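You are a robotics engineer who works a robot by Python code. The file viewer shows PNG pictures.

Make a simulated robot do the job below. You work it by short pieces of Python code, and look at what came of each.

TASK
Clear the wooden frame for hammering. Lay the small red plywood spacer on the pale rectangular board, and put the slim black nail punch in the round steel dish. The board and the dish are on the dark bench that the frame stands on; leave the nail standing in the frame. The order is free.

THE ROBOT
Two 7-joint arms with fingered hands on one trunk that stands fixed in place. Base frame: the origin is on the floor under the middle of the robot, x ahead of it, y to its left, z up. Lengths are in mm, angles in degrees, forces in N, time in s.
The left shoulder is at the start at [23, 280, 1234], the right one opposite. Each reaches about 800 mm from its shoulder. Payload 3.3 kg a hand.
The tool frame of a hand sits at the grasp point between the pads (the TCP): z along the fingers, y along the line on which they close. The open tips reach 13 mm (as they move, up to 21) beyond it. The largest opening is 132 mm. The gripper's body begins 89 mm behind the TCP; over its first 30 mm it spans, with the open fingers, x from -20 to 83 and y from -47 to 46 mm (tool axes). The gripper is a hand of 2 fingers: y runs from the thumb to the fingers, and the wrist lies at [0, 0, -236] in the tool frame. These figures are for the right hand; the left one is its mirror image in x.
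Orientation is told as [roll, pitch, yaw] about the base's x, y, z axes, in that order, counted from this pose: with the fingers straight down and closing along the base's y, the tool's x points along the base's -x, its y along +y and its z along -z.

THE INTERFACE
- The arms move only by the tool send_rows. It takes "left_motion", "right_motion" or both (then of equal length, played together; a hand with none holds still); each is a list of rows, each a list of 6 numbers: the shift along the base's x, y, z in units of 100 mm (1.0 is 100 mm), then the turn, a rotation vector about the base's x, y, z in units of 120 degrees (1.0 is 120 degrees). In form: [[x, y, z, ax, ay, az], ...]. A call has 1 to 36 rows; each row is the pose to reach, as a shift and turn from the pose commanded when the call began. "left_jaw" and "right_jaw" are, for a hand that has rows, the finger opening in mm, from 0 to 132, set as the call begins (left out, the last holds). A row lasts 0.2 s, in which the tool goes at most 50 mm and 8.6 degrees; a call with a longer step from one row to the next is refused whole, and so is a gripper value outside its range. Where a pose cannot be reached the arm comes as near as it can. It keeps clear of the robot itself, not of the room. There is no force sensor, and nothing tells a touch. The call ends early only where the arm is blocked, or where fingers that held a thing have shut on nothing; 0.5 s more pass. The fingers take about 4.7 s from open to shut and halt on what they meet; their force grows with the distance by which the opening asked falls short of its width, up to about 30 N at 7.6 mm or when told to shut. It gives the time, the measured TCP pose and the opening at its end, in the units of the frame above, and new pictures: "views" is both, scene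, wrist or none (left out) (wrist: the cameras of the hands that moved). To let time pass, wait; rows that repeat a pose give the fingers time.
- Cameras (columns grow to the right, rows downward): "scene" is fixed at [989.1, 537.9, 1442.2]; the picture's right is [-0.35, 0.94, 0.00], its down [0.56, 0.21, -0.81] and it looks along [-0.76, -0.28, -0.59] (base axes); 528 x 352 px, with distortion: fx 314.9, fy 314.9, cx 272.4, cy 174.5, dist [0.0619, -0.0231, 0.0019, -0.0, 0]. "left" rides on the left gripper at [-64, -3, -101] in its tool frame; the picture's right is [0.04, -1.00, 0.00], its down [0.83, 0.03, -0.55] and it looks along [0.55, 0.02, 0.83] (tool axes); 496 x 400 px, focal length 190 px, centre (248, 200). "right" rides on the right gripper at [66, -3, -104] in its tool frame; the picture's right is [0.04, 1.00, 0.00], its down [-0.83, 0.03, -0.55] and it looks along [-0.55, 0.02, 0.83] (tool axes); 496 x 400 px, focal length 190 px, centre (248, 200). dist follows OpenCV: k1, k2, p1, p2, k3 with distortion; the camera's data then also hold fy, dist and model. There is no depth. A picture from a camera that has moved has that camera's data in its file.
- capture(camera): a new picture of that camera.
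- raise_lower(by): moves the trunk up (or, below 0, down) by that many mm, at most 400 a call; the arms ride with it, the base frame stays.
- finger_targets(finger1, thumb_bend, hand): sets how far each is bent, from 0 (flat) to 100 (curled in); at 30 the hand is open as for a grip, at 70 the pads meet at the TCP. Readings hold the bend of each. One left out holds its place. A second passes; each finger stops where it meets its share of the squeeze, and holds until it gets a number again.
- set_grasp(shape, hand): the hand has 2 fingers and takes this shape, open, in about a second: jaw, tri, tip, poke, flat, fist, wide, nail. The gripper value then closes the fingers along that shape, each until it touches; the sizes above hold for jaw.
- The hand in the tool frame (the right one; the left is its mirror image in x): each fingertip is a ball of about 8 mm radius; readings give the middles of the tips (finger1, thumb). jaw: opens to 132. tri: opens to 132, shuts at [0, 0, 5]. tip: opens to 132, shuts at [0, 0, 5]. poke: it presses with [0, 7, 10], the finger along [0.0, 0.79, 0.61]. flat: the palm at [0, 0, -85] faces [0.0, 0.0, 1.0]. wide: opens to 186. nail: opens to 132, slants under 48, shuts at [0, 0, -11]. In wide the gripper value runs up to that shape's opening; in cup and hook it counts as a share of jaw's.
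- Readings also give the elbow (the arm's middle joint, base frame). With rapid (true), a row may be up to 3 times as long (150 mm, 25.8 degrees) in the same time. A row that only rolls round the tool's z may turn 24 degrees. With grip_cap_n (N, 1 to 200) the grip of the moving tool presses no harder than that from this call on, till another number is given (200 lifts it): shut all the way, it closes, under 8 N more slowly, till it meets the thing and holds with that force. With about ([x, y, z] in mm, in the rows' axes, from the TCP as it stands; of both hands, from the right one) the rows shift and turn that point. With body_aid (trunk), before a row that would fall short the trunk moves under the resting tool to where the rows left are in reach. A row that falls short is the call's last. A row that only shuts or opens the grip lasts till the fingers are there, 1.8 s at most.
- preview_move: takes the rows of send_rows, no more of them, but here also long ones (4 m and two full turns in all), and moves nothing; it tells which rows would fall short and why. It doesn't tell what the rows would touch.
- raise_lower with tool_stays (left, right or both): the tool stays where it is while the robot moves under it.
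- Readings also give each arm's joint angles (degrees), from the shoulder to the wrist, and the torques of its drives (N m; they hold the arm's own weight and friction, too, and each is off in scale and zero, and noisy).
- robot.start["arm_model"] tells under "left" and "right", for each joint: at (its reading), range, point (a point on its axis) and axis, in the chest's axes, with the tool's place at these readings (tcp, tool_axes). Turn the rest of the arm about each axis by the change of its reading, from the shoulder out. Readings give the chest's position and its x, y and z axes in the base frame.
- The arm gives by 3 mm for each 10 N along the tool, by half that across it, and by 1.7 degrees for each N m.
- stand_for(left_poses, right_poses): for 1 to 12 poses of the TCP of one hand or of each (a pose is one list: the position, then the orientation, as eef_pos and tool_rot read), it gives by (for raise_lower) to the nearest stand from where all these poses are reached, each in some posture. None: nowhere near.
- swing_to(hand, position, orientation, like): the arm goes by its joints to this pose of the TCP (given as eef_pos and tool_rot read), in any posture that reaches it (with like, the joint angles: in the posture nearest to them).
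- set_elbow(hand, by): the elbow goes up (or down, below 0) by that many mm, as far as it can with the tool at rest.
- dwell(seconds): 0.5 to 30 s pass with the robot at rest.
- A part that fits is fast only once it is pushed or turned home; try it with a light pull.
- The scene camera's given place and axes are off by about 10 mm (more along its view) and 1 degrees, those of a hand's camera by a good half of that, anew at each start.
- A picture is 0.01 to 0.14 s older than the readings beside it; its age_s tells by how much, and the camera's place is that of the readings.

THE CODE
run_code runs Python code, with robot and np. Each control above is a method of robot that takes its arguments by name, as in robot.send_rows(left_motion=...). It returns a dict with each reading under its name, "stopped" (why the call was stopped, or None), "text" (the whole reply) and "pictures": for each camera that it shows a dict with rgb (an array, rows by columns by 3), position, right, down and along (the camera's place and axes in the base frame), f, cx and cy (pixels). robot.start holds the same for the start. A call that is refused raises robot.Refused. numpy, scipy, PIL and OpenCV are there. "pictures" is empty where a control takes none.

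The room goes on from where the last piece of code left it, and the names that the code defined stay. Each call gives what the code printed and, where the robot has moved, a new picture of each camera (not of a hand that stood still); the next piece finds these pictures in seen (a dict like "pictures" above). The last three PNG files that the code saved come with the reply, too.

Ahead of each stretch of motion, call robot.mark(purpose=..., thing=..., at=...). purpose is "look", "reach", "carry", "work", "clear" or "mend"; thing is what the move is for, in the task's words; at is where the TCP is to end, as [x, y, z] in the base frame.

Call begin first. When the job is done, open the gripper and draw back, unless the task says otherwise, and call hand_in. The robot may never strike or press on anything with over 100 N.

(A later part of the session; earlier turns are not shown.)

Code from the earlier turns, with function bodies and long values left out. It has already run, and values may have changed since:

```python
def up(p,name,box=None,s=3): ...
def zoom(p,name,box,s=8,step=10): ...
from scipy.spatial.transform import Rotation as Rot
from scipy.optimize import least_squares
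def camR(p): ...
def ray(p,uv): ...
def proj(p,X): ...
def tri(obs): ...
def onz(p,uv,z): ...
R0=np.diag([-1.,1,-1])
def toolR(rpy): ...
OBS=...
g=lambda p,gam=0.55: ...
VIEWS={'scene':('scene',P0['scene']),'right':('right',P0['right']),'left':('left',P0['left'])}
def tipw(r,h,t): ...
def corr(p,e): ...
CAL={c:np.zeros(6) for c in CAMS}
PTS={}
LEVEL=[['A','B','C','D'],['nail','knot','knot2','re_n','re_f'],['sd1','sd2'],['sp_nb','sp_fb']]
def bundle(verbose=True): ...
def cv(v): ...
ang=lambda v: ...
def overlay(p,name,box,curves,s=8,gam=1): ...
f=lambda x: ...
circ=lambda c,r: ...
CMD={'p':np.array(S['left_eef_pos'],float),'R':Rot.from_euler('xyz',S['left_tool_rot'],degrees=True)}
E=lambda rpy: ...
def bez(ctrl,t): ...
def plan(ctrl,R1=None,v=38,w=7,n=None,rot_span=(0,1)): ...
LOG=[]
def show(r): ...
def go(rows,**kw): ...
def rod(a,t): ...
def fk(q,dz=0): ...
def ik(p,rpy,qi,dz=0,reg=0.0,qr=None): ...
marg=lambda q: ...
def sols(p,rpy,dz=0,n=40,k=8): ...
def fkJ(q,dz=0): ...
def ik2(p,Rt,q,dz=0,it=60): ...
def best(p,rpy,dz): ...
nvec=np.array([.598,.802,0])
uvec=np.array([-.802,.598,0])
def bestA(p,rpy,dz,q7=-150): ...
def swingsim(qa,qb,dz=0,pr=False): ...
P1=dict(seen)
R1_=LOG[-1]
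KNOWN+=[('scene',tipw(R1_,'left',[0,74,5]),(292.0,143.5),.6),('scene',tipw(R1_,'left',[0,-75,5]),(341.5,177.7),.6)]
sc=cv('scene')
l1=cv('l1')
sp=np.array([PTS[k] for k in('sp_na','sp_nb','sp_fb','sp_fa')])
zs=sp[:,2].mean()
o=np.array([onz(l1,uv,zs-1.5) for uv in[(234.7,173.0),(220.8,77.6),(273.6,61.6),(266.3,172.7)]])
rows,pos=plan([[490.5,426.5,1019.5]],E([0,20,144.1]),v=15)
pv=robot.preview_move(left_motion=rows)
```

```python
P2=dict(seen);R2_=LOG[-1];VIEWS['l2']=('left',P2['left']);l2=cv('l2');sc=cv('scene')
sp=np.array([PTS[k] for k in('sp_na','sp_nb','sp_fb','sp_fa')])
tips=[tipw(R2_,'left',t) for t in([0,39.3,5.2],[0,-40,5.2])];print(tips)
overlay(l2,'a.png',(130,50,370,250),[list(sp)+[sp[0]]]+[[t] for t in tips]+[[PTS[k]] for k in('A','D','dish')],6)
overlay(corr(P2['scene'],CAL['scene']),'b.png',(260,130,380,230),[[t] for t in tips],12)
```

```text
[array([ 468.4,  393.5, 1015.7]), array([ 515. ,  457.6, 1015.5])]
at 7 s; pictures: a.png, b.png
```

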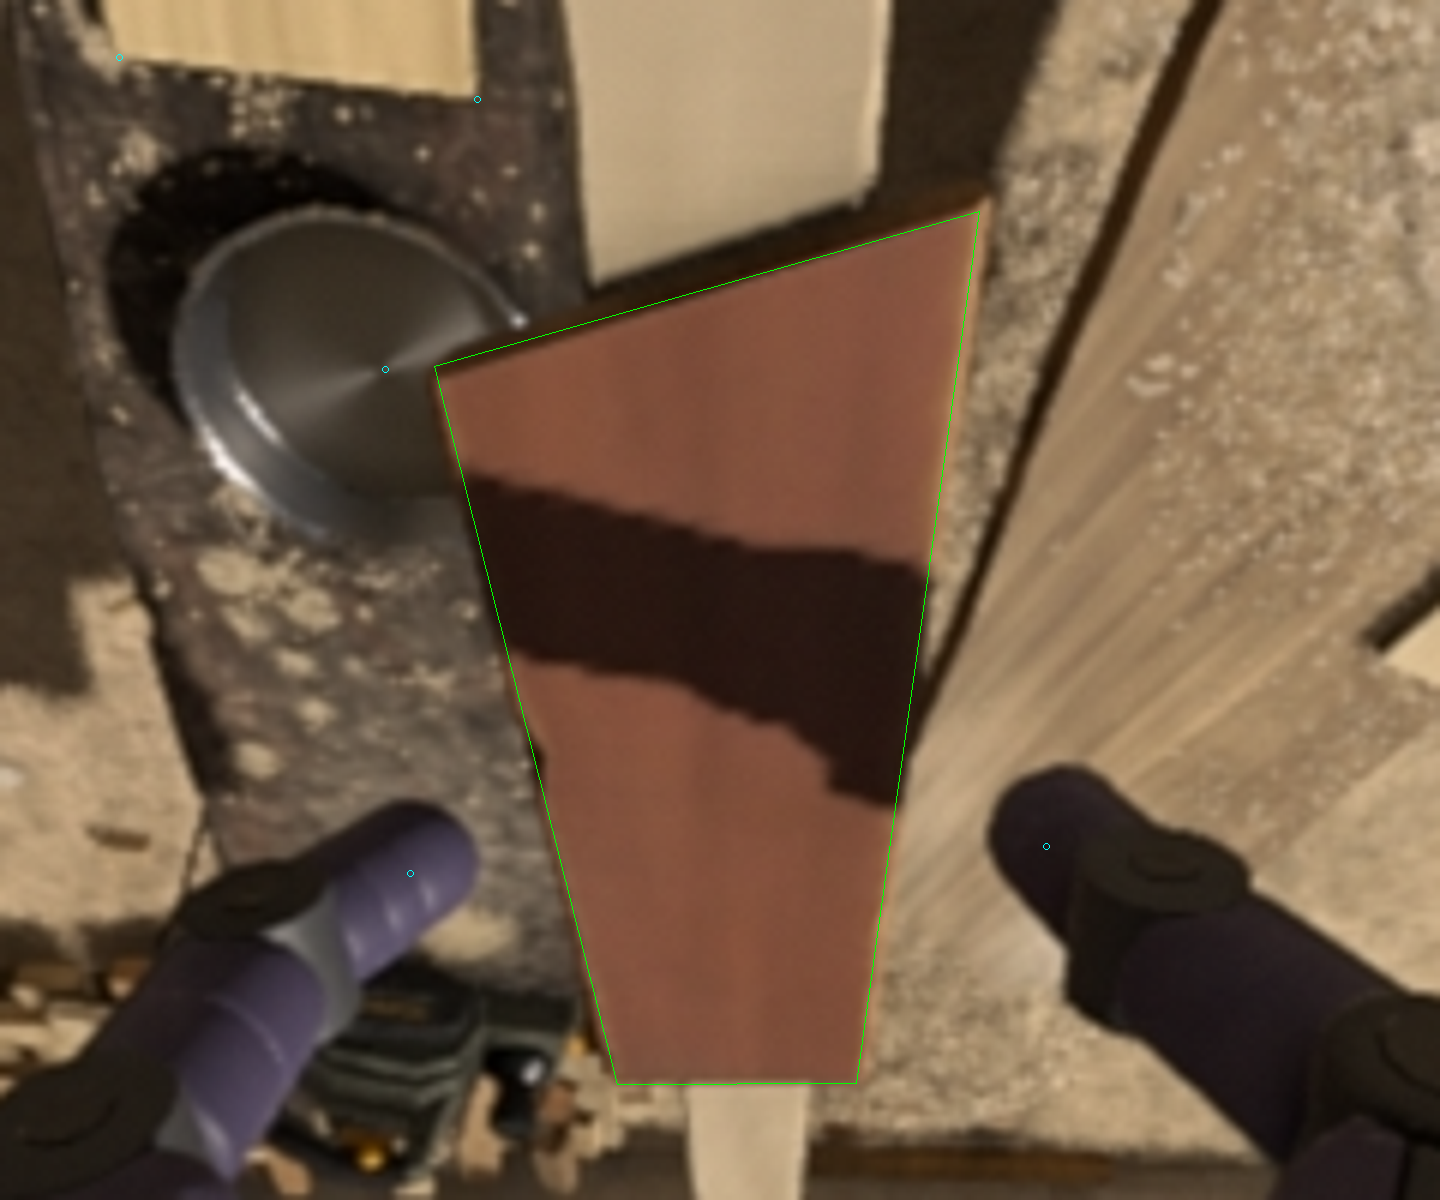

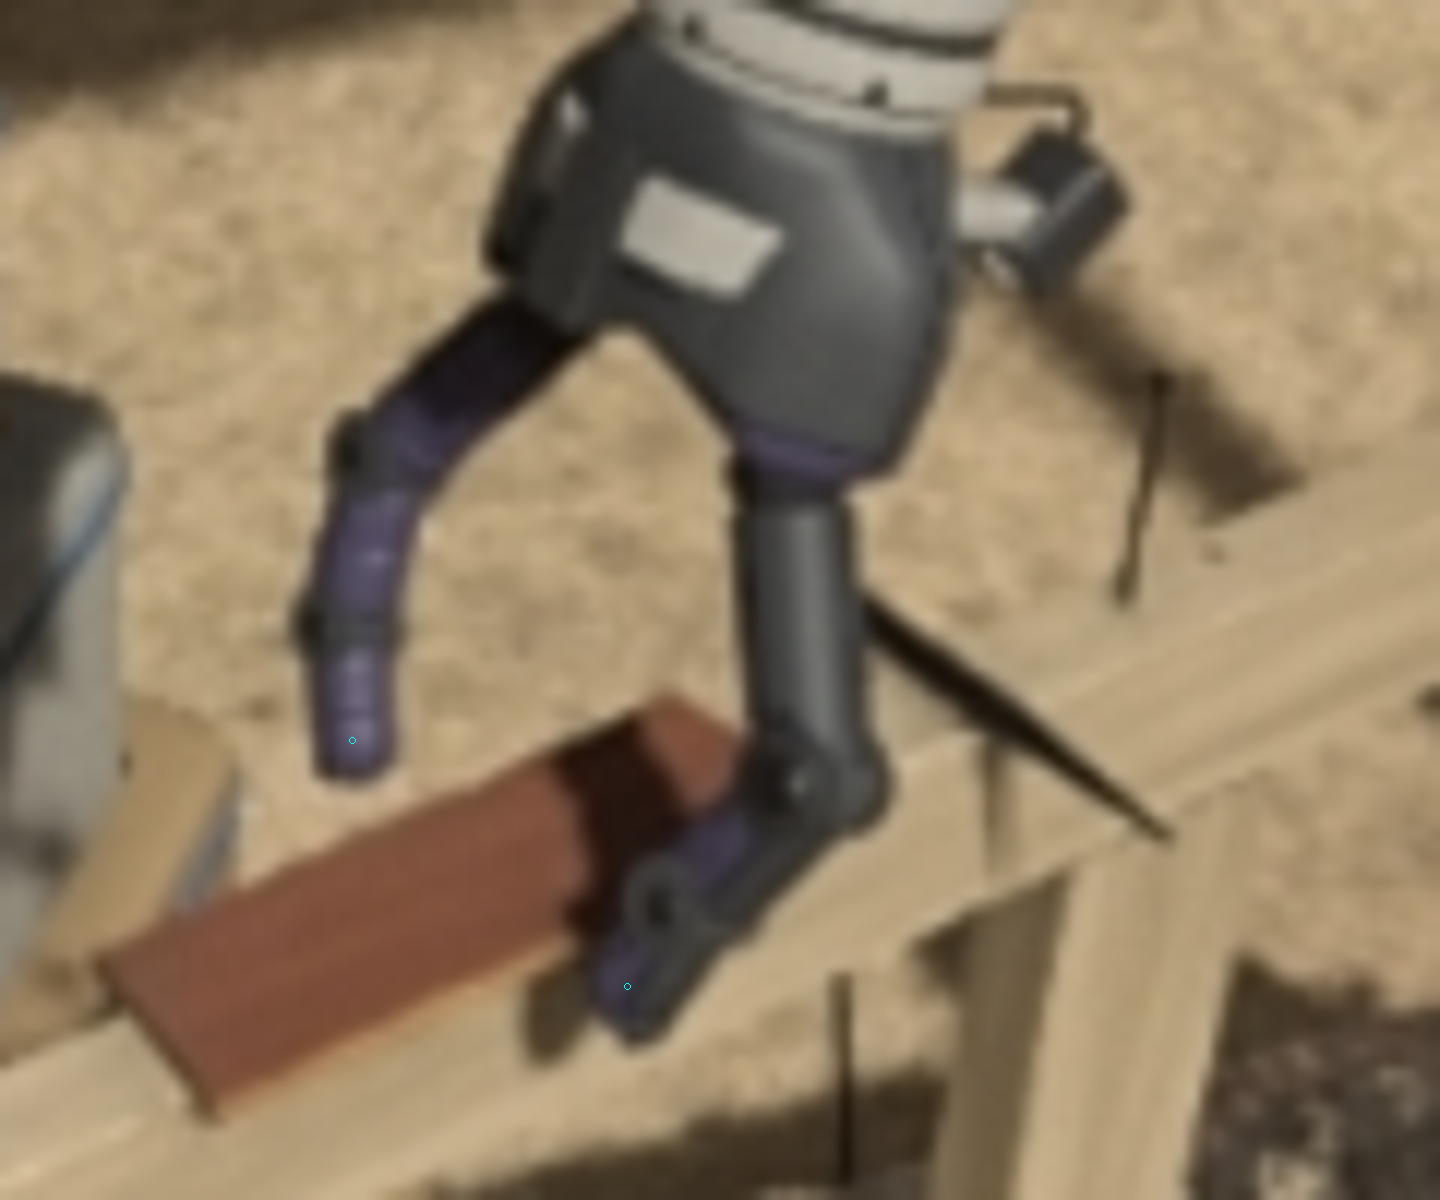

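```python
robot.mark(purpose='reach',thing='small red plywood spacer',at=[492.7,425,1012])
rows,pos=plan([CMD['p']+[2.2,-1.45,-7.8]],n=2)
r=go(rows)
r=go([[0,0,0,0,0,0]],left_jaw=0,grip_cap_n=15)
print([tipw(r,'left',t) for t in r['left_fingertips']])
```

```text
stopped None
time 8.1
left_eef_pos [491.7, 424.9, 1010.7]
left_tool_rot [0.2, 19.7, 144.1]
left_width 62.9
left_bend [51.0, 51.0]
left_fingertips [[-0.2, 39.8, 5.4], [-0.1, -40.1, 4.7]]
left_joint angles [119.4, 54.1, -123.0, 79.6, -63.2, 21.3, -7.3]
left_joint torques [11.94, -4.2, 5.02, -0.84, 0.52, -0.1, 0.04]
left_elbow [195.9, 504.1, 1309.6]
chest position [7.4, 2.9, 1233.8]
cmd [ 492.7  425.1 1011.7] [  0.   20.  144.1]
stopped None
time 9.8
left_eef_pos [491.4, 424.0, 1013.9]
left_tool_rot [0.1, 19.8, 144.0]
left_width 27.4
left_bend [69.0, 63.0]
left_fingertips [[0.1, 11.9, 1.7], [0.8, -14.4, 1.0]]
left_joint angles [119.7, 54.1, -122.9, 79.7, -63.3, 21.4, -7.3]
left_joint torques [9.83, -4.27, 3.4, -1.09, 0.09, -0.13, 0.02]
left_elbow [198.4, 501.5, 1308.5]
chest position [7.4, 2.3, 1234.7]
cmd [ 492.7  425.1 1011.7] [  0.   20.  144.1]
[array([ 484.9,  414. , 1012.4]), array([ 500.8,  435. , 1013.2])]
at 10 s; pictures: scene, left
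```

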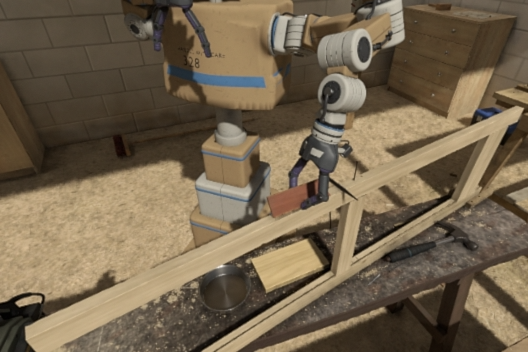

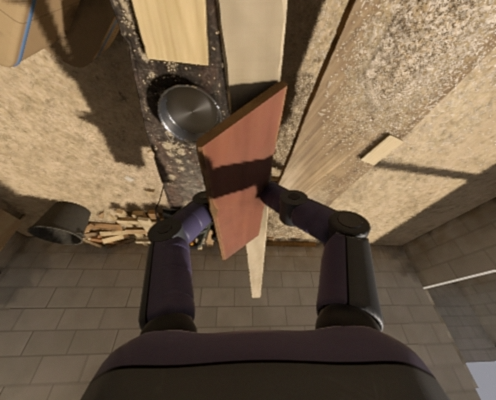

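```python
P3=dict(seen);R3_=LOG[-1];VIEWS['l3']=('left',P3['left']);l3=cv('l3')
tips=[tipw(R3_,'left',t) for t in R3_['left_fingertips']];print([t@nvec for t in tips])
overlay(l3,'a.png',(130,60,380,290),[list(sp)+[sp[0]]]+[[t] for t in tips],6,.8)
overlay(corr(P3['scene'],CAL['scene']),'b.png',(255,130,375,230),[[t] for t in tips],12,.8)
print(R3_['text'])
print('rail',[onz(l2,uv,1005.3)@nvec for uv in[(223.7,50),(228,96),(278,50),(276,75),(244.5,231.5),(264,231.5)]])
```

```text
[np.float64(622.0065686400155), np.float64(648.3217706672455)]
time: 9.8
left_eef_pos: [491.4, 424.0, 1013.9]
left_tool_rot: [0.1, 19.8, 144.0]
left_width: 27.4
left_shape: jaw
left_bend: [69.0, 63.0]
left_fingertips: [[0.1, 11.9, 1.7], [0.8, -14.4, 1.0]]
left_joint angles: [119.7, 54.1, -122.9, 79.7, -63.3, 21.4, -7.3]
left_joint torques: [9.83, -4.27, 3.4, -1.09, 0.09, -0.13, 0.02]
left_elbow: [198.4, 501.5, 1308.5]
right_eef_pos: [281.3, 39.3, 1239.8]
right_tool_rot: [-0.1, 0.1, -0.1]
right_width: 132.2
right_shape: jaw
right_bend: [30.0, 30.0]
right_fingertips: [[-0.5, 73.9, 5.9], [0.3, -73.3, 5.5]]
right_joint angles: [167.0, -17.6, -134.0, 77.0, 10.3, 80.5, 148.7]
right_joint torques: [6.4, 7.2, -0.37, -5.15, 0.02, -0.01, -0.12]
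right_elbow: [106.4, -173.0, 1493.6]
left joints allow a turn about the tool's z of: [170.0, -190.0]
trunk travel left (down, up): [-515.0, 246.0]
chest position: [7.4, 2.3, 1234.7]
chest axes: [[0.9998, 0.0, -0.019], [0.0, 1.0, -0.0019], [0.019, 0.0019, 0.9998]]
rail [np.float64(626.0634372335595), np.float64(625.6747261603597), np.float64(648.9330737066616), np.float64(648.9122301703609), np.float64(626.9297643256087), np.float64(649.1538661638194)]
at 10 s; pictures: a.png, b.png
```

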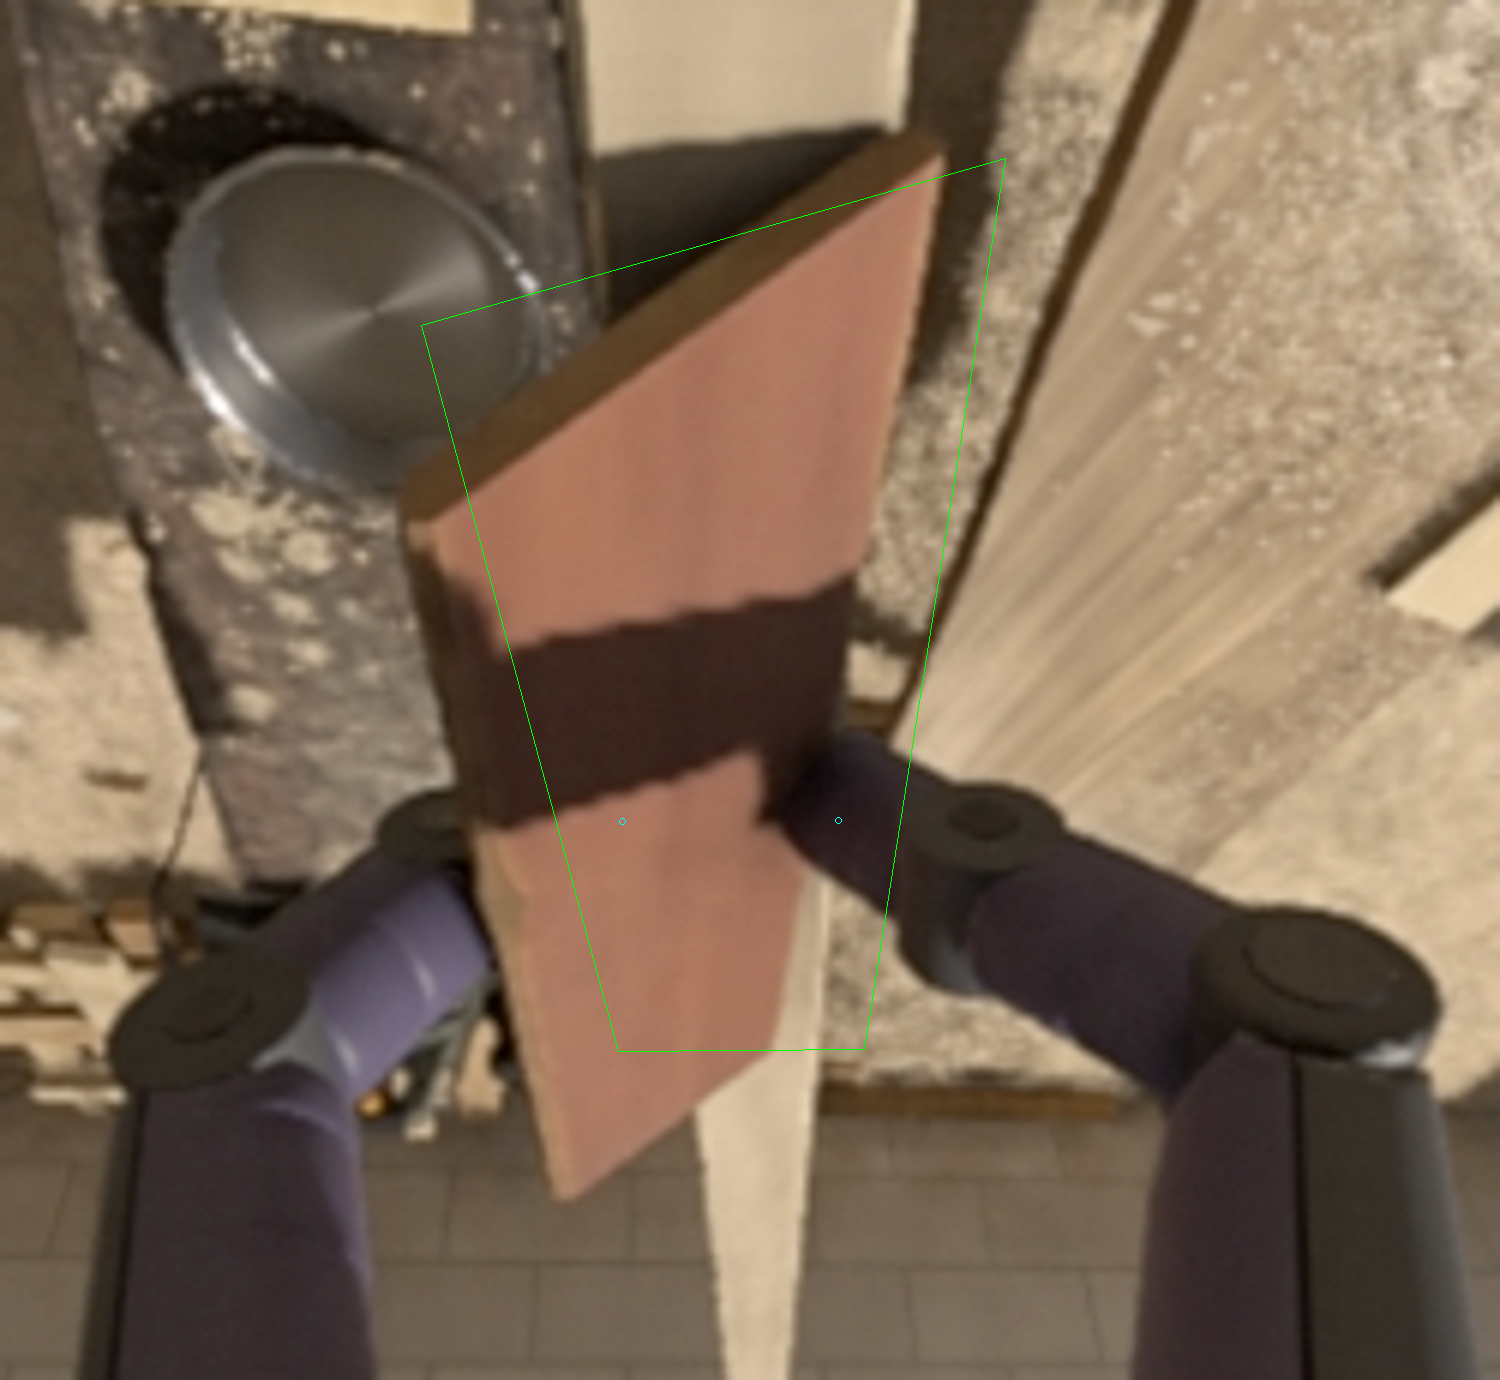

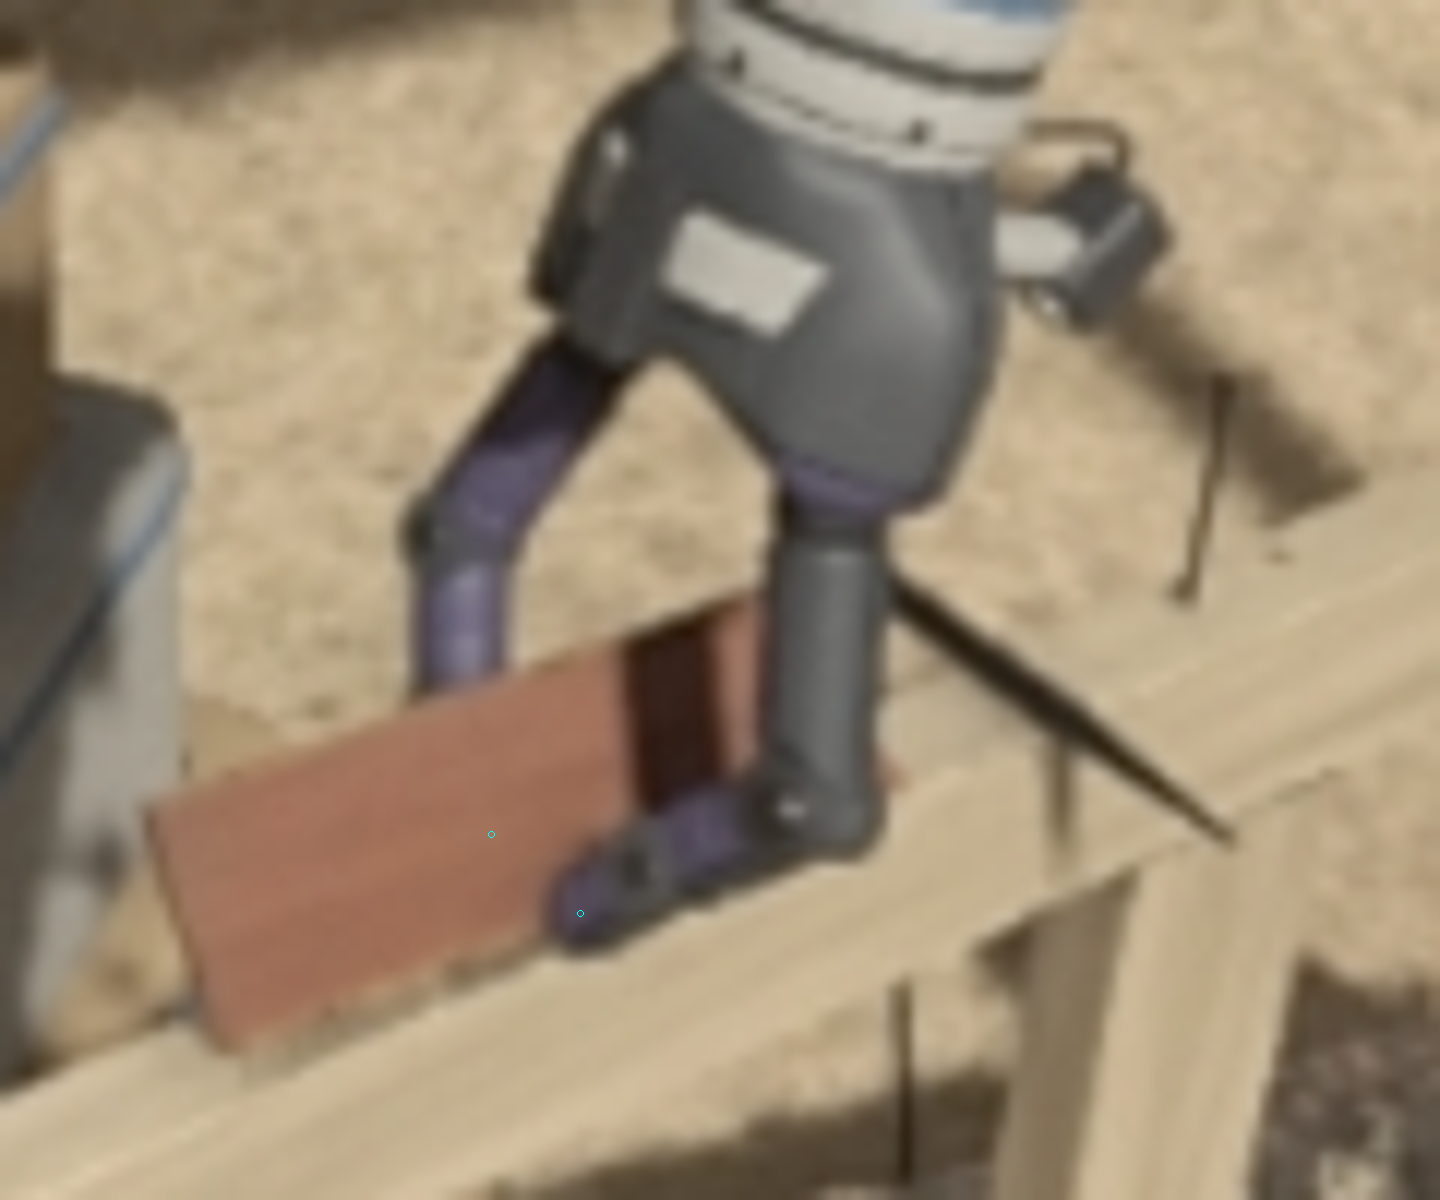

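```python
c0=sp.mean(0)
def fitsp(obs,x0=None):
    def f(x):
        X=Rot.from_rotvec(x[3:]).apply(sp-c0)+x[:3]
        return np.concatenate([proj(p,X[i])-uv for p,i,uv in obs])
    s=least_squares(f,np.r_[c0,0,0,0] if x0 is None else x0);X=Rot.from_rotvec(s.x[3:]).apply(sp-c0)+s.x[:3]
    print('res',s.fun,'normal',np.round(Rot.from_rotvec(s.x[3:]).apply([0,0,1]),3).tolist(),'tilt',np.degrees(np.arccos(Rot.from_rotvec(s.x[3:]).apply([0,0,1])[2])))
    print(np.c_[X,X@nvec,X@uvec]);return s.x,X
x3,X3=fitsp([(l3,1,(201.0,147)),(l3,2,(287.3,85.7)),(l3,0,(224.3,259.5)),(l3,3,(258.7,234.2)),(sc,0,(267,197.2)),(sc,3,(273.8,217)),(sc,2,(330.2,194.3))])
N=Rot.from_rotvec(x3[3:]).apply([0,0,1]);W=Rot.from_rotvec(x3[3:]).apply(nvec)
for t in tips:print('tip in spacer frame: across',(t-x3[:3])@W,'above top face',(t-x3[:3])@N)
```

```text
res [-0.2  0.   0.1  0.1  0.6 -0.1 -0.6  0.1  0.1  0.  -0.2 -0.1  0.6  0.6] normal [0.42, 0.473, 0.774] tilt 39.255714189337496
[[ 528.1  365.2 1037.4  608.7 -205.2]
 [ 428.8  449.9 1039.1  617.2  -74.9]
 [ 443.4  482.2 1011.4  651.9  -67.2]
 [ 551.5  388.1 1010.6  641.1 -210.2]]
tip in spacer frame: across 1.9208752888389813 above top face -14.228981301668563
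tip in spacer frame: across 21.701171287972485 above top face 3.0225485703223542
at 10 s; pictures: none, as the robot has not moved
```

```python
tgt=CMD['p']+1.5*nvec+[0,0,9]
robot.mark(purpose='mend',thing='small red plywood spacer',at=tgt.tolist())
rows,pos=plan([tgt],n=6)
r=go(rows)
print([(tipw(r,'left',t),tipw(r,'left',t)@nvec) for t in r['left_fingertips']])
```

```text
stopped None
time 11.5
left_eef_pos [492.9, 425.2, 1021.1]
left_tool_rot [0.2, 19.7, 144.1]
left_width 14.1
left_bend [72.0, 67.0]
left_fingertips [[0.3, 7.1, 1.3], [0.0, -9.4, 1.5]]
left_joint angles [120.4, 53.5, -122.9, 78.6, -64.4, 22.3, -7.9]
left_joint torques [11.6, -4.49, 4.8, -1.16, 0.51, -0.02, 0.01]
left_elbow [199.2, 501.4, 1317.2]
chest position [7.4, 3.0, 1233.1]
cmd [ 493.6  426.3 1020.7] [  0.   20.  144.1]
[(array([ 489.3,  419. , 1020. ]), np.float64(628.6680131335163)), (array([ 498.8,  432.5, 1019.7]), np.float64(645.1694665425507))]
at 12 s; pictures: scene, left
```

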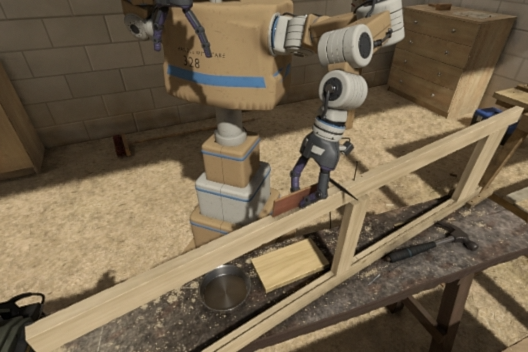

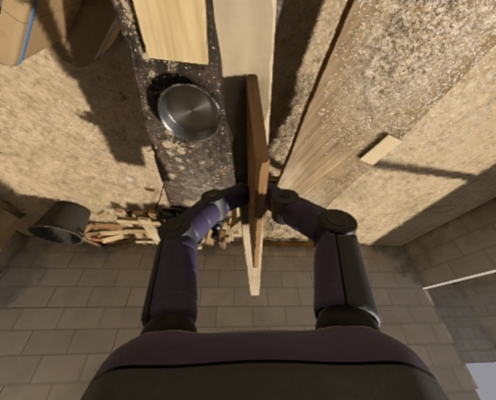

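```python
P4=dict(seen);R4_=LOG[-1];VIEWS['l4']=('left',P4['left']);l4=cv('l4')
tips=[tipw(R4_,'left',t) for t in R4_['left_fingertips']]
overlay(l4,'a.png',(170,60,340,290),[[t] for t in tips],6,.7)
overlay(corr(P4['scene'],CAL['scene']),'b.png',(255,130,375,230),[[t] for t in tips],12,.8)
print(R4_['text'])
```

```text
time: 11.5
left_eef_pos: [492.9, 425.2, 1021.1]
left_tool_rot: [0.2, 19.7, 144.1]
left_width: 14.1
left_shape: jaw
left_bend: [72.0, 67.0]
left_fingertips: [[0.3, 7.1, 1.3], [0.0, -9.4, 1.5]]
left_joint angles: [120.4, 53.5, -122.9, 78.6, -64.4, 22.3, -7.9]
left_joint torques: [11.6, -4.49, 4.8, -1.16, 0.51, -0.02, 0.01]
left_elbow: [199.2, 501.4, 1317.2]
right_eef_pos: [281.4, 40.0, 1238.0]
right_tool_rot: [-0.1, 0.1, -0.1]
right_width: 132.2
right_shape: jaw
right_bend: [30.0, 30.0]
right_fingertips: [[-0.5, 73.9, 5.9], [0.3, -73.3, 5.5]]
right_joint angles: [167.0, -17.6, -134.0, 77.0, 10.3, 80.5, 148.7]
right_joint torques: [6.63, 7.43, -0.13, -4.88, 0.03, -0.05, -0.15]
right_elbow: [106.4, -173.0, 1493.6]
left joints allow a turn about the tool's z of: [170.0, -190.0]
trunk travel left (down, up): [-515.0, 246.0]
chest position: [7.4, 3.0, 1233.1]
chest axes: [[0.9998, -0.0001, -0.0196], [0.0, 1.0, -0.0024], [0.0196, 0.0024, 0.9998]]
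at 12 s; pictures: a.png, b.png
```

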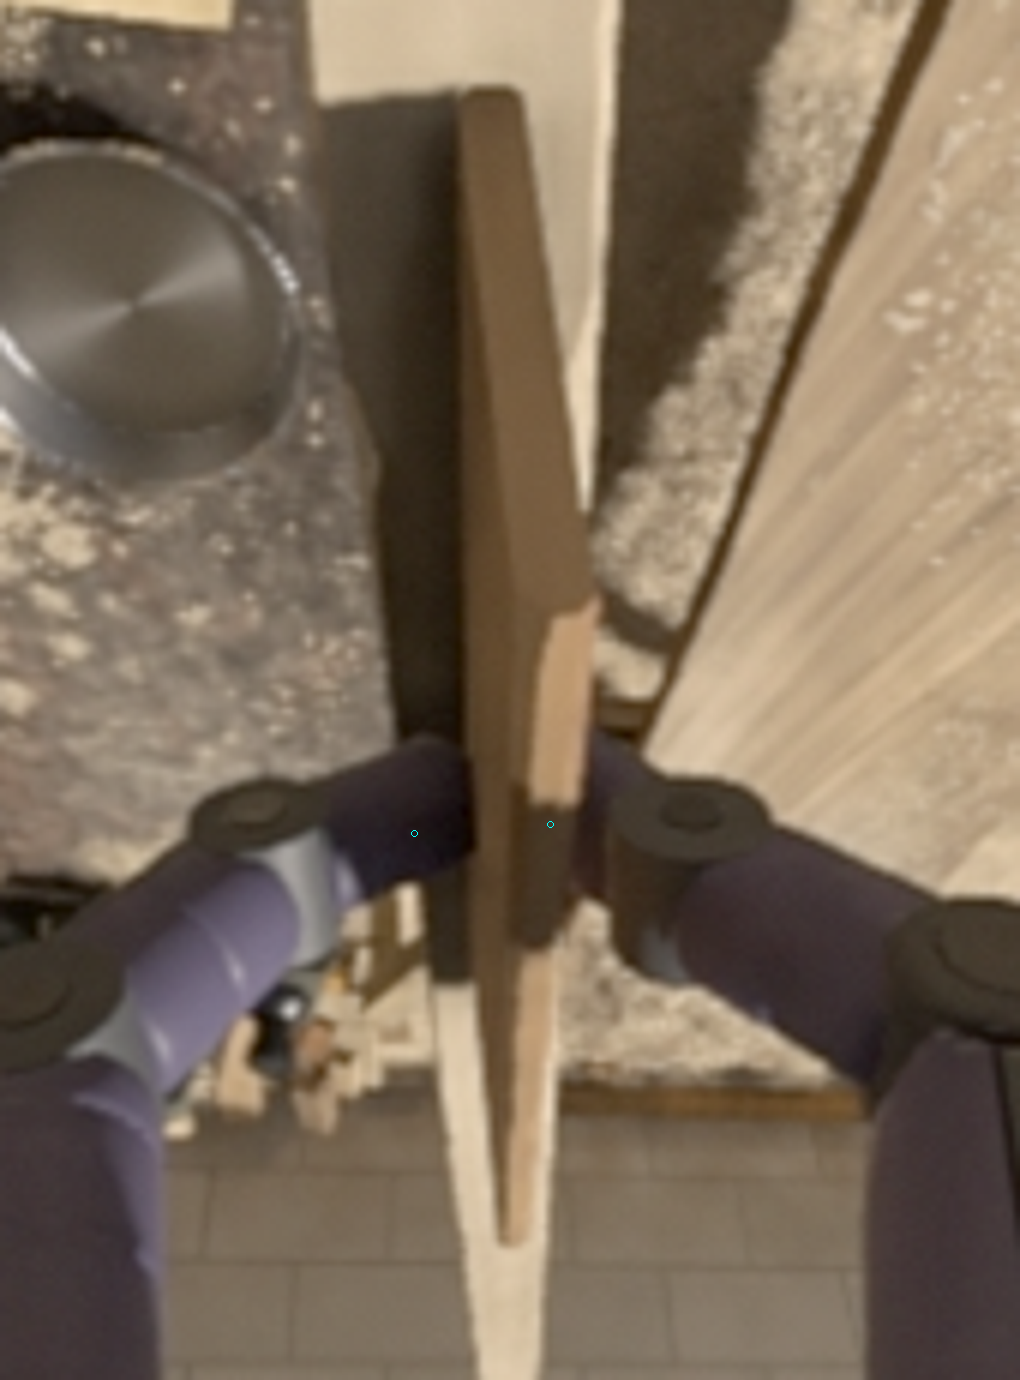

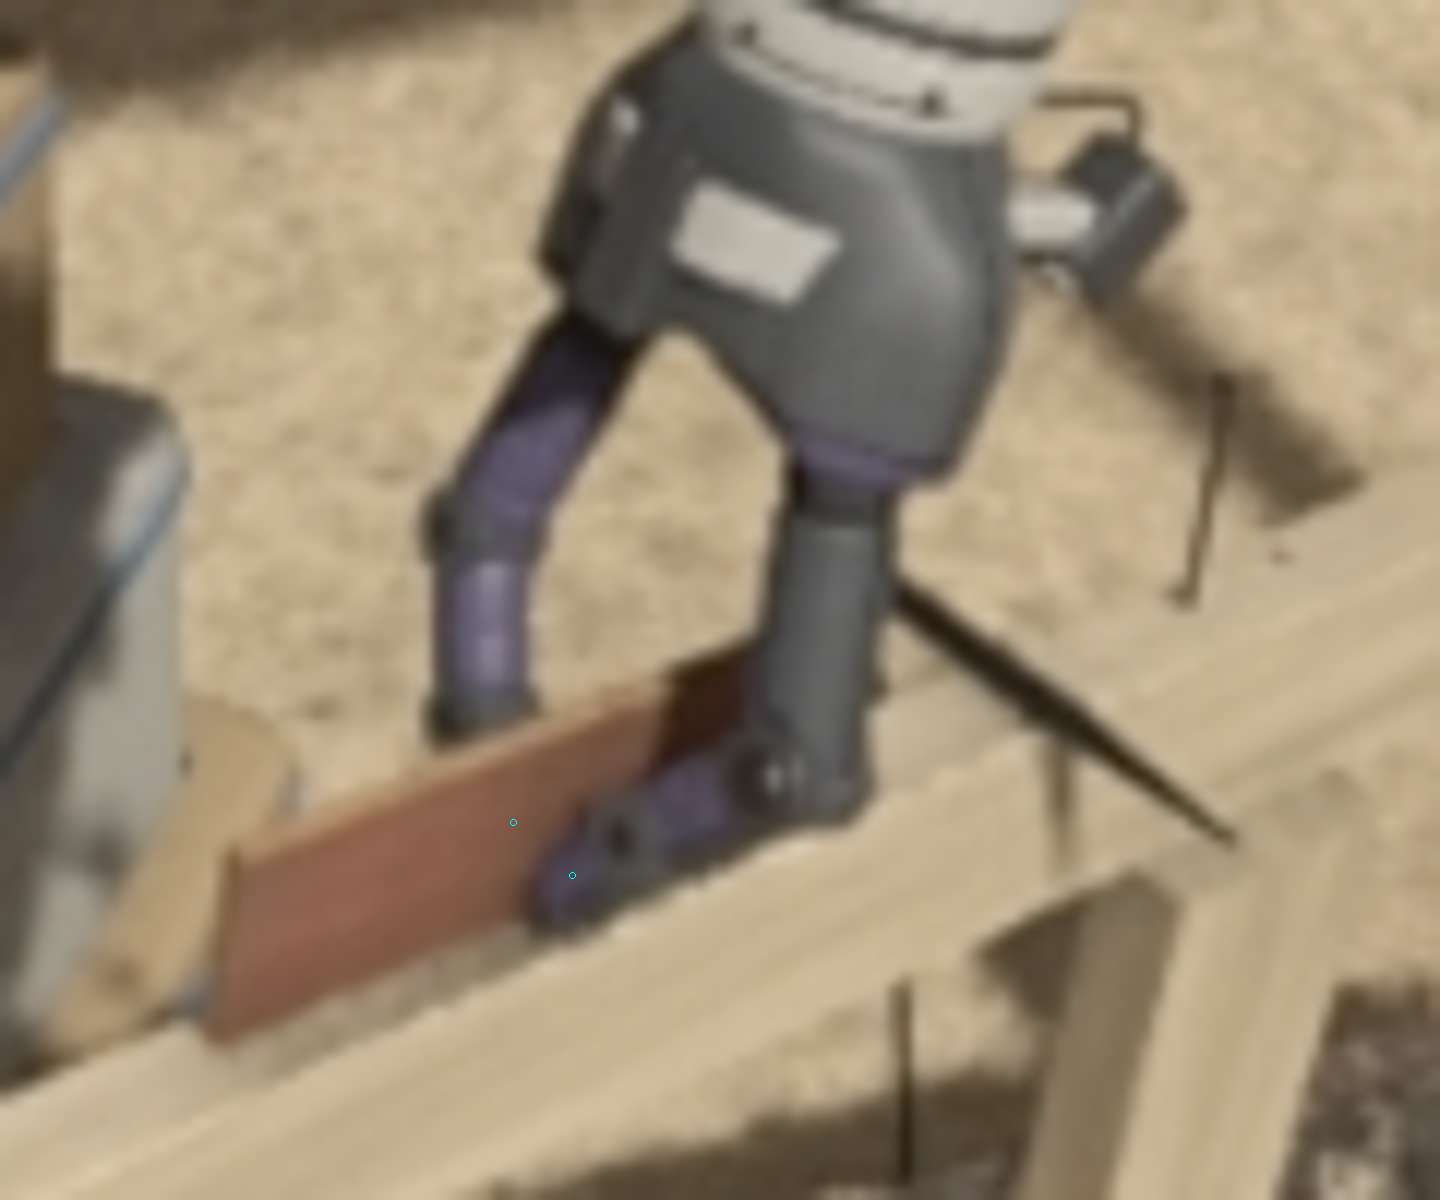

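```python
x4,X4=fitsp([(l4,2,(255.8,74.5)),(l4,1,(269,158.7)),(l4,0,(256.8,266.7)),(sc,0,(274.75,201.6)),(sc,3,(273.25,216.8))],x3)
N=Rot.from_rotvec(x4[3:]).apply([0,0,1]);W=Rot.from_rotvec(x4[3:]).apply(nvec);U=Rot.from_rotvec(x4[3:]).apply(uvec)
for t in tips:print('tip in spacer frame: across',(t-x4[:3])@W,'above top face',(t-x4[:3])@N,'along',(t-x4[:3])@U)
ub=np.array([np.cos(np.radians(135.3)),np.sin(np.radians(135.3)),0]);nb=np.array([ub[1],-ub[0],0]);BC=np.mean([PTS[a] for a in'ABCD'],0);print(BC,nb)
q=np.array(R4_['left_joint angles'])
for roll in(0,15,25,35,45):
    Rr=Rot.from_rotvec(-ub*roll,degrees=True)*E([0,20,135.3]);rpy=Rr.as_euler('xyz',degrees=True)
    qq,e=ik2(BC+[0,0,14],toolR(rpy),[57,53,-115,78,-16,-3,-22],0,40);print(roll,rpy,'z_tool.nb',round(toolR(rpy)[:,2]@nb,2),qq,round(e),round(marg(qq)),fkJ(qq)[3][3])
```

```text
res [ 0.   0.  -0.   0.   0.  -0.1  0.3 -0.1 -0.2 -0. ] normal [0.619, 0.782, -0.071] tilt 94.05326109044948
[[ 548.7  390.1 1050.1  641.  -206.8]
 [ 446.3  470.9 1051.6  644.6  -76.3]
 [ 436.5  474.6 1007.8  641.7  -66.2]
 [ 549.1  385.9 1008.   637.8 -209.6]]
tip in spacer frame: across 10.266087627484724 above top face -11.836156273790037 along -2.401008947605189
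tip in spacer frame: across 9.436771844266724 above top face 4.622922965881004 along -1.5109860759415692
[357.6 370.3 640. ] [0.7 0.7 0. ]
0 [  0.   20.  135.3] z_tool.nb -0.0 [  54.1   52.  -111.    75.8  -17.4   -2.6  -23.7] 0 36 [ 177.6  493.8 1104.7]
15 [-15.9  19.3 129.9] z_tool.nb 0.24 [  49.7   52.9 -112.3   86.4   -5.6  -26.1  -30.4] 0 35 [ 164.1  497.3 1095.3]
25 [-26.4  18.1 126.6] z_tool.nb 0.4 [  45.4   50.8 -114.4   88.7    7.3  -39.1  -39. ] 0 33 [ 158.   490.2 1079.2]
35 [-36.7  16.3 123.5] z_tool.nb 0.54 [  40.7   46.2 -118.4   86.7   25.3  -49.   -50.8] 0 29 [ 153.6  473.7 1055.7]
45 [-46.8  14.  120.9] z_tool.nb 0.66 [  35.9   38.9 -123.5   79.2   45.1  -55.7  -62.8] 0 24 [ 148.9  445.3 1026.1]
at 12 s; pictures: none, as the robot has not moved
```

```python
q=np.array(R4_['left_joint angles']);P,R,J,pts=fkJ(q);print(P,pts@nvec)
s4=corr(P4['scene'],CAL['scene'])
def ball(c,r,p):
    d=c-p['position'];d/=np.linalg.norm(d);a=np.cross(d,[0,0,1]);a/=np.linalg.norm(a);b=np.cross(d,a)
    return [c+r*(a*np.cos(t)+b*np.sin(t)) for t in np.linspace(0,2*np.pi,40)]
overlay(s4,'a.png',(250,0,430,230),[list(pts)+[P],ball(pts[4],50,s4),ball(pts[5],40,s4),ball(pts[3],50,s4)],5,.8)
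P,R,J,pts=fkJ(np.array(R1_['left_joint angles']));s1=corr(P1['scene'],CAL['scene'])
overlay(s1,'b.png',(250,0,450,200),[list(pts)+[P],ball(pts[4],50,s4),ball(pts[5],40,s4),ball(pts[3],50,s4)],5,.8)
```

```text
[ 490.1  423.7 1021.8] [186.2 239.3 322.7 520.4 605.1 631.8 632.1]
at 12 s; pictures: a.png, b.png
```

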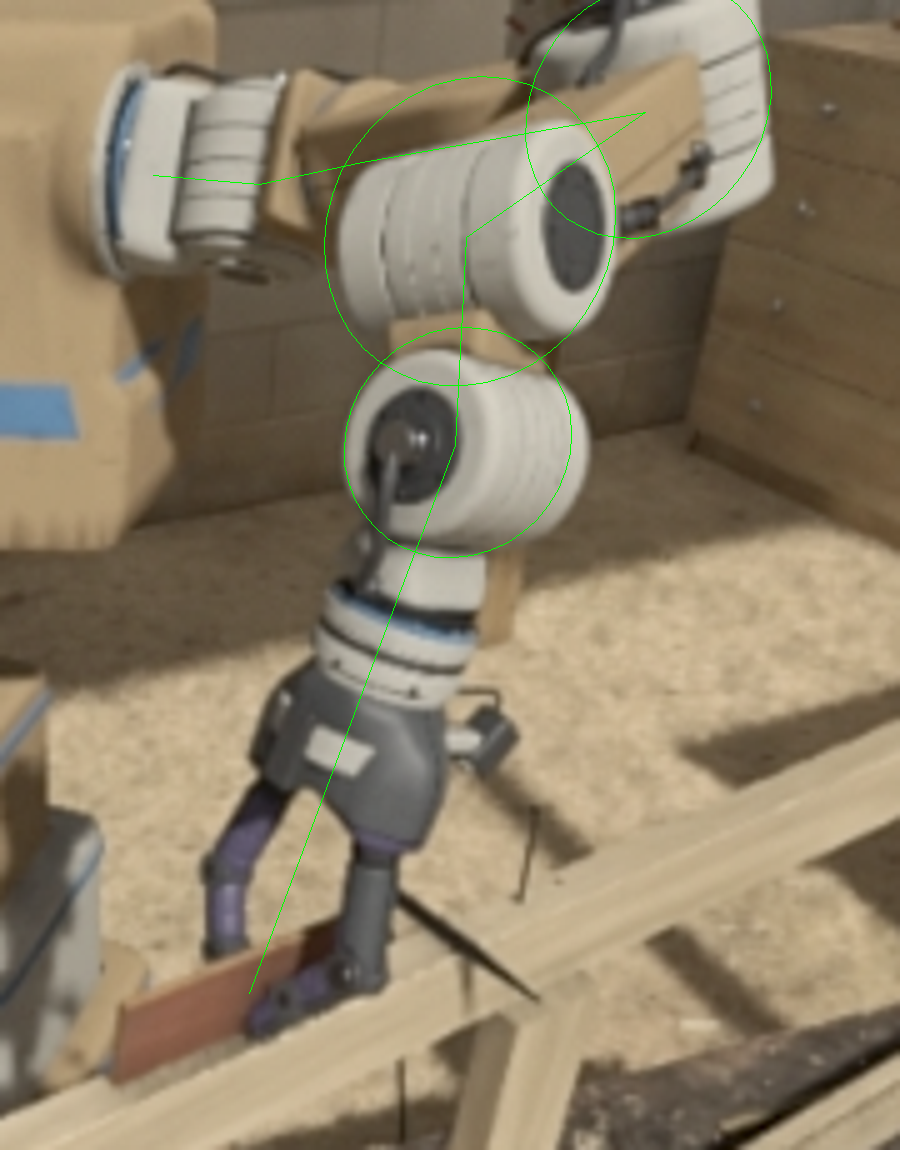

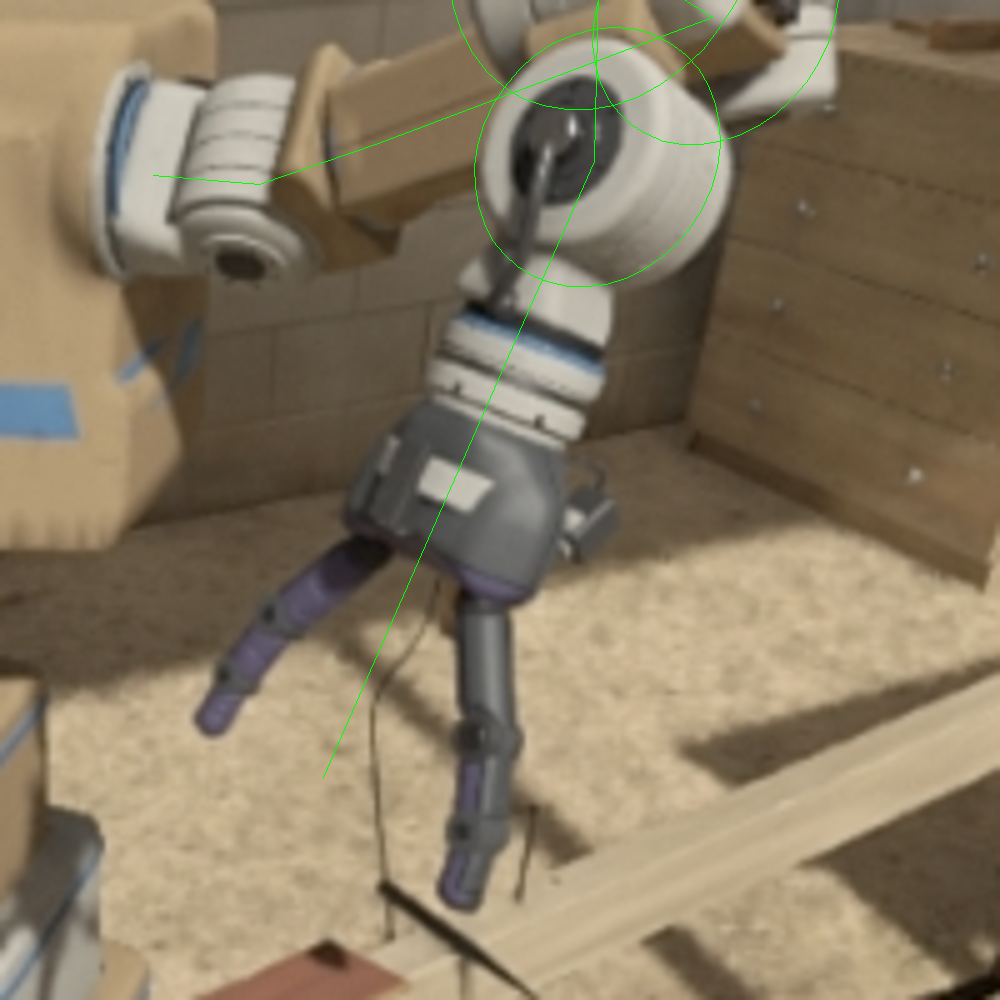

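```python
nv=nvec/np.linalg.norm(nvec);uv_=uvec/np.linalg.norm(uvec)
NU=lambda n,u,z:n*nv+u*uv_+np.array([0,0,z])
toNU=lambda X:np.array([X@nv,X@uv_,X[2]])
BOX={'rail':([626,-630,958],[649,765,1005.5]),'post':([622,-3,620],[649,58,960]),'low':([620,-630,620],[660,640,674]),'punch':([592,-37,1005],[694,-24,1016]),'nail':([629,16,1005],[636,24,1059])}
def spheres(q,dz=0,op=10):
    P,R,J,pts=fkJ(q,dz);Sx=[('elbow',pts[3],68),('j5',pts[4],53),('j6',pts[5],47)]
    Sx+=[('fore',pts[3]*(1-t)+pts[4]*t,45) for t in(.25,.5,.75)]+[('neck',P+R@[0,0,z],35) for z in(-190,-160)]+[('body',P+R@[0,y,z],27) for y in(-24,24) for z in(-125,-100)]+[('cam',P+R@[-66,0,-108],22)]
    for s in(-1,1):
        a=np.array([0,s*(8+op/2),5]);b=np.array([0,s*(56+op*.13),-42]);c=np.array([0,s*36,-90])
        Sx+=[('fing',P+R@(a*(1-t)+b*t),8.5+5*t**.5) for t in np.linspace(0,1,8)]+[('prox',P+R@(b+c)/2,13)]
    return Sx
def clear(rows,q,dz=0,op=10,skip=(),every=1):
    for i,row in enumerate(rows):
        p=CMD['p']+np.array(row[:3])*100;Rt=(Rot.from_rotvec(np.array(row[3:])*120,degrees=True)*CMD['R']).as_matrix()@R0
        q,e=ik2(p,Rt,q,dz,12);out={}
        for b,(lo,hi) in BOX.items():
            if b in skip:continue
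            d=[(np.linalg.norm(toNU(c)-np.clip(toNU(c),lo,hi))-r_,nm) for nm,c,r_ in spheres(q,dz,op)];m=min(d);out[b]=f'{m[0]:.0f}{m[1]}'
        if i%every==0 or i==len(rows)-1:print(i,toNU(p).round(),'m',round(marg(q)),'e',round(e),out)
    return q
# hand orientation that stands the spacer plumb and along the board
Rsp=np.array([W,U,N]).T
Rgoal=np.array([[0,0,-1.],ub,nb]).T
dR=Rot.from_matrix(Rgoal@np.linalg.inv(Rsp));Rb=dR*CMD['R'];print(Rb.as_euler('xyz',degrees=True))
# level the lower edge itself
e_low=dR.apply(X4[2]-X4[3]);print('lower edge',e_low,ang(e_low))
Rb=Rot.from_rotvec(-ub*4,degrees=True)*E([0,20,138.5]);dR=Rb*CMD['R'].inv();print(dR.apply(N)*100,dR.apply(X4-R4_['left_eef_pos']),ang(dR.apply(X4[2]-X4[3])))
endp=BC+17*nb+[0,0,50]
rows,pos=plan([NU(625,-141,1100),NU(450,-125,1090),NU(490,-85,830),endp],Rb,v=36,rot_span=(.08,.7))
clear(rows,np.array(R4_['left_joint angles']));print(len(rows),robot.preview_move(left_motion=rows)['text'])
```

```text
[ -4.3  19.7 136.3]
lower edge [-102.   100.7    0.9] 135.38842531477155
[69.4 72.  -0.1] [[ 50.7 -41.8  29.5]
 [-43.4  48.5  30.8]
 [-50.7  55.4 -13.1]
 [ 52.7 -43.9 -12.7]] 136.1520410738306
0 [ 636. -141. 1024.] m 20 e 0 {'rail': '5fing', 'post': '126cam', 'low': '336fing', 'punch': '65cam', 'nail': '50cam'}
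1 [ 634. -141. 1032.] m 19 e 0 {'rail': '13fing', 'post': '134cam', 'low': '345fing', 'punch': '73cam', 'nail': '56cam'}
2 [ 626. -140. 1044.] m 17 e 0 {'rail': '25fing', 'post': '145cam', 'low': '357fing', 'punch': '85cam', 'nail': '64cam'}
3 [ 610. -138. 1055.] m 16 e 0 {'rail': '37fing', 'post': '156fing', 'low': '368fing', 'punch': '96cam', 'nail': '74cam'}
4 [ 585. -135. 1059.] m 15 e 0 {'rail': '47fing', 'post': '156fing', 'low': '372fing', 'punch': '96fing', 'nail': '82cam'}
5 [ 556. -129. 1047.] m 16 e 0 {'rail': '55fing', 'post': '149fing', 'low': '363fing', 'punch': '86fing', 'nail': '87cam'}
6 [ 533. -122. 1022.] m 19 e 0 {'rail': '53fing', 'post': '136fing', 'low': '343fing', 'punch': '71fing', 'nail': '89cam'}
7 [ 518. -115.  992.] m 21 e 0 {'rail': '45fing', 'post': '119fing', 'low': '318fing', 'punch': '56fing', 'nail': '94cam'}
8 [ 508. -109.  960.] m 24 e 0 {'rail': '48fing', 'post': '104fing', 'low': '290fing', 'punch': '52prox', 'nail': '101cam'}
9 [ 502. -103.  926.] m 23 e 0 {'rail': '54fing', 'post': '96fing', 'low': '261fing', 'punch': '49body', 'nail': '104body'}
10 [500. -97. 892.] m 24 e 0 {'rail': '60fing', 'post': '93fing', 'low': '231fing', 'punch': '47body', 'nail': '103j6'}
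11 [500. -91. 858.] m 24 e 0 {'rail': '76prox', 'post': '87body', 'low': '201fing', 'punch': '51body', 'nail': '94j6'}
12 [502. -86. 824.] m 25 e 0 {'rail': '78body', 'post': '81body', 'low': '171fing', 'punch': '57j6', 'nail': '75j5'}
13 [507. -81. 790.] m 25 e 0 {'rail': '77j5', 'post': '76body', 'low': '142fing', 'punch': '50j6', 'nail': '61j5'}
14 [512. -77. 759.] m 26 e 0 {'rail': '60j5', 'post': '69body', 'low': '115fing', 'punch': '42j5', 'nail': '56j5'}
15 [517. -73. 734.] m 27 e 0 {'rail': '51j5', 'post': '62j5', 'low': '93fing', 'punch': '38j5', 'nail': '54j5'}
16 [521. -71. 715.] m 28 e 0 {'rail': '47j5', 'post': '51j5', 'low': '76fing', 'punch': '39j5', 'nail': '52j5'}
17 [525. -69. 701.] m 29 e 0 {'rail': '46j5', 'post': '45j5', 'low': '64fing', 'punch': '40j5', 'nail': '52j5'}
18 [527. -68. 693.] m 30 e 0 {'rail': '45j5', 'post': '42j5', 'low': '57fing', 'punch': '42j5', 'nail': '53j5'}
19 [528. -68. 690.] m 31 e 0 {'rail': '44j5', 'post': '42j5', 'low': '54fing', 'punch': '43j5', 'nail': '53j5'}
20 every row is in reach
left fingertips at the last pose, as now bent (base frame): [[366.0, 377.0, 688.0], [376.0, 389.0, 688.0]]
at 12 s; pictures: scene
```

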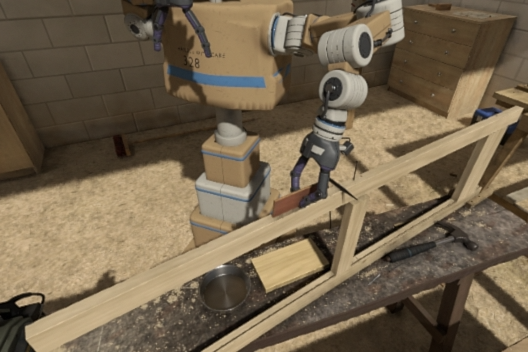

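```python
robot.mark(purpose='carry',thing='small red plywood spacer',at=(BC+17*nb+[0,0,14]).tolist())
r=go(rows)
```

```text
stopped None
time 17.2
left_eef_pos [368.4, 379.7, 688.8]
left_tool_rot [-3.9, 20.2, 137.0]
left_width 8.3
left_bend [71.0, 68.0]
left_fingertips [[0.5, 6.6, 2.5], [0.2, -9.5, 2.9]]
left_joint angles [64.7, 55.8, -121.6, 86.8, -14.8, -10.4, -17.0]
left_joint torques [9.54, 3.45, 3.34, 0.68, 0.45, 0.03, 0.0]
left_elbow [181.8, 507.2, 1141.1]
chest position [7.4, 2.7, 1233.9]
cmd [369.6 382.4 690. ] [ -4.3  20.2 137. ]
at 17 s; pictures: scene, left
```

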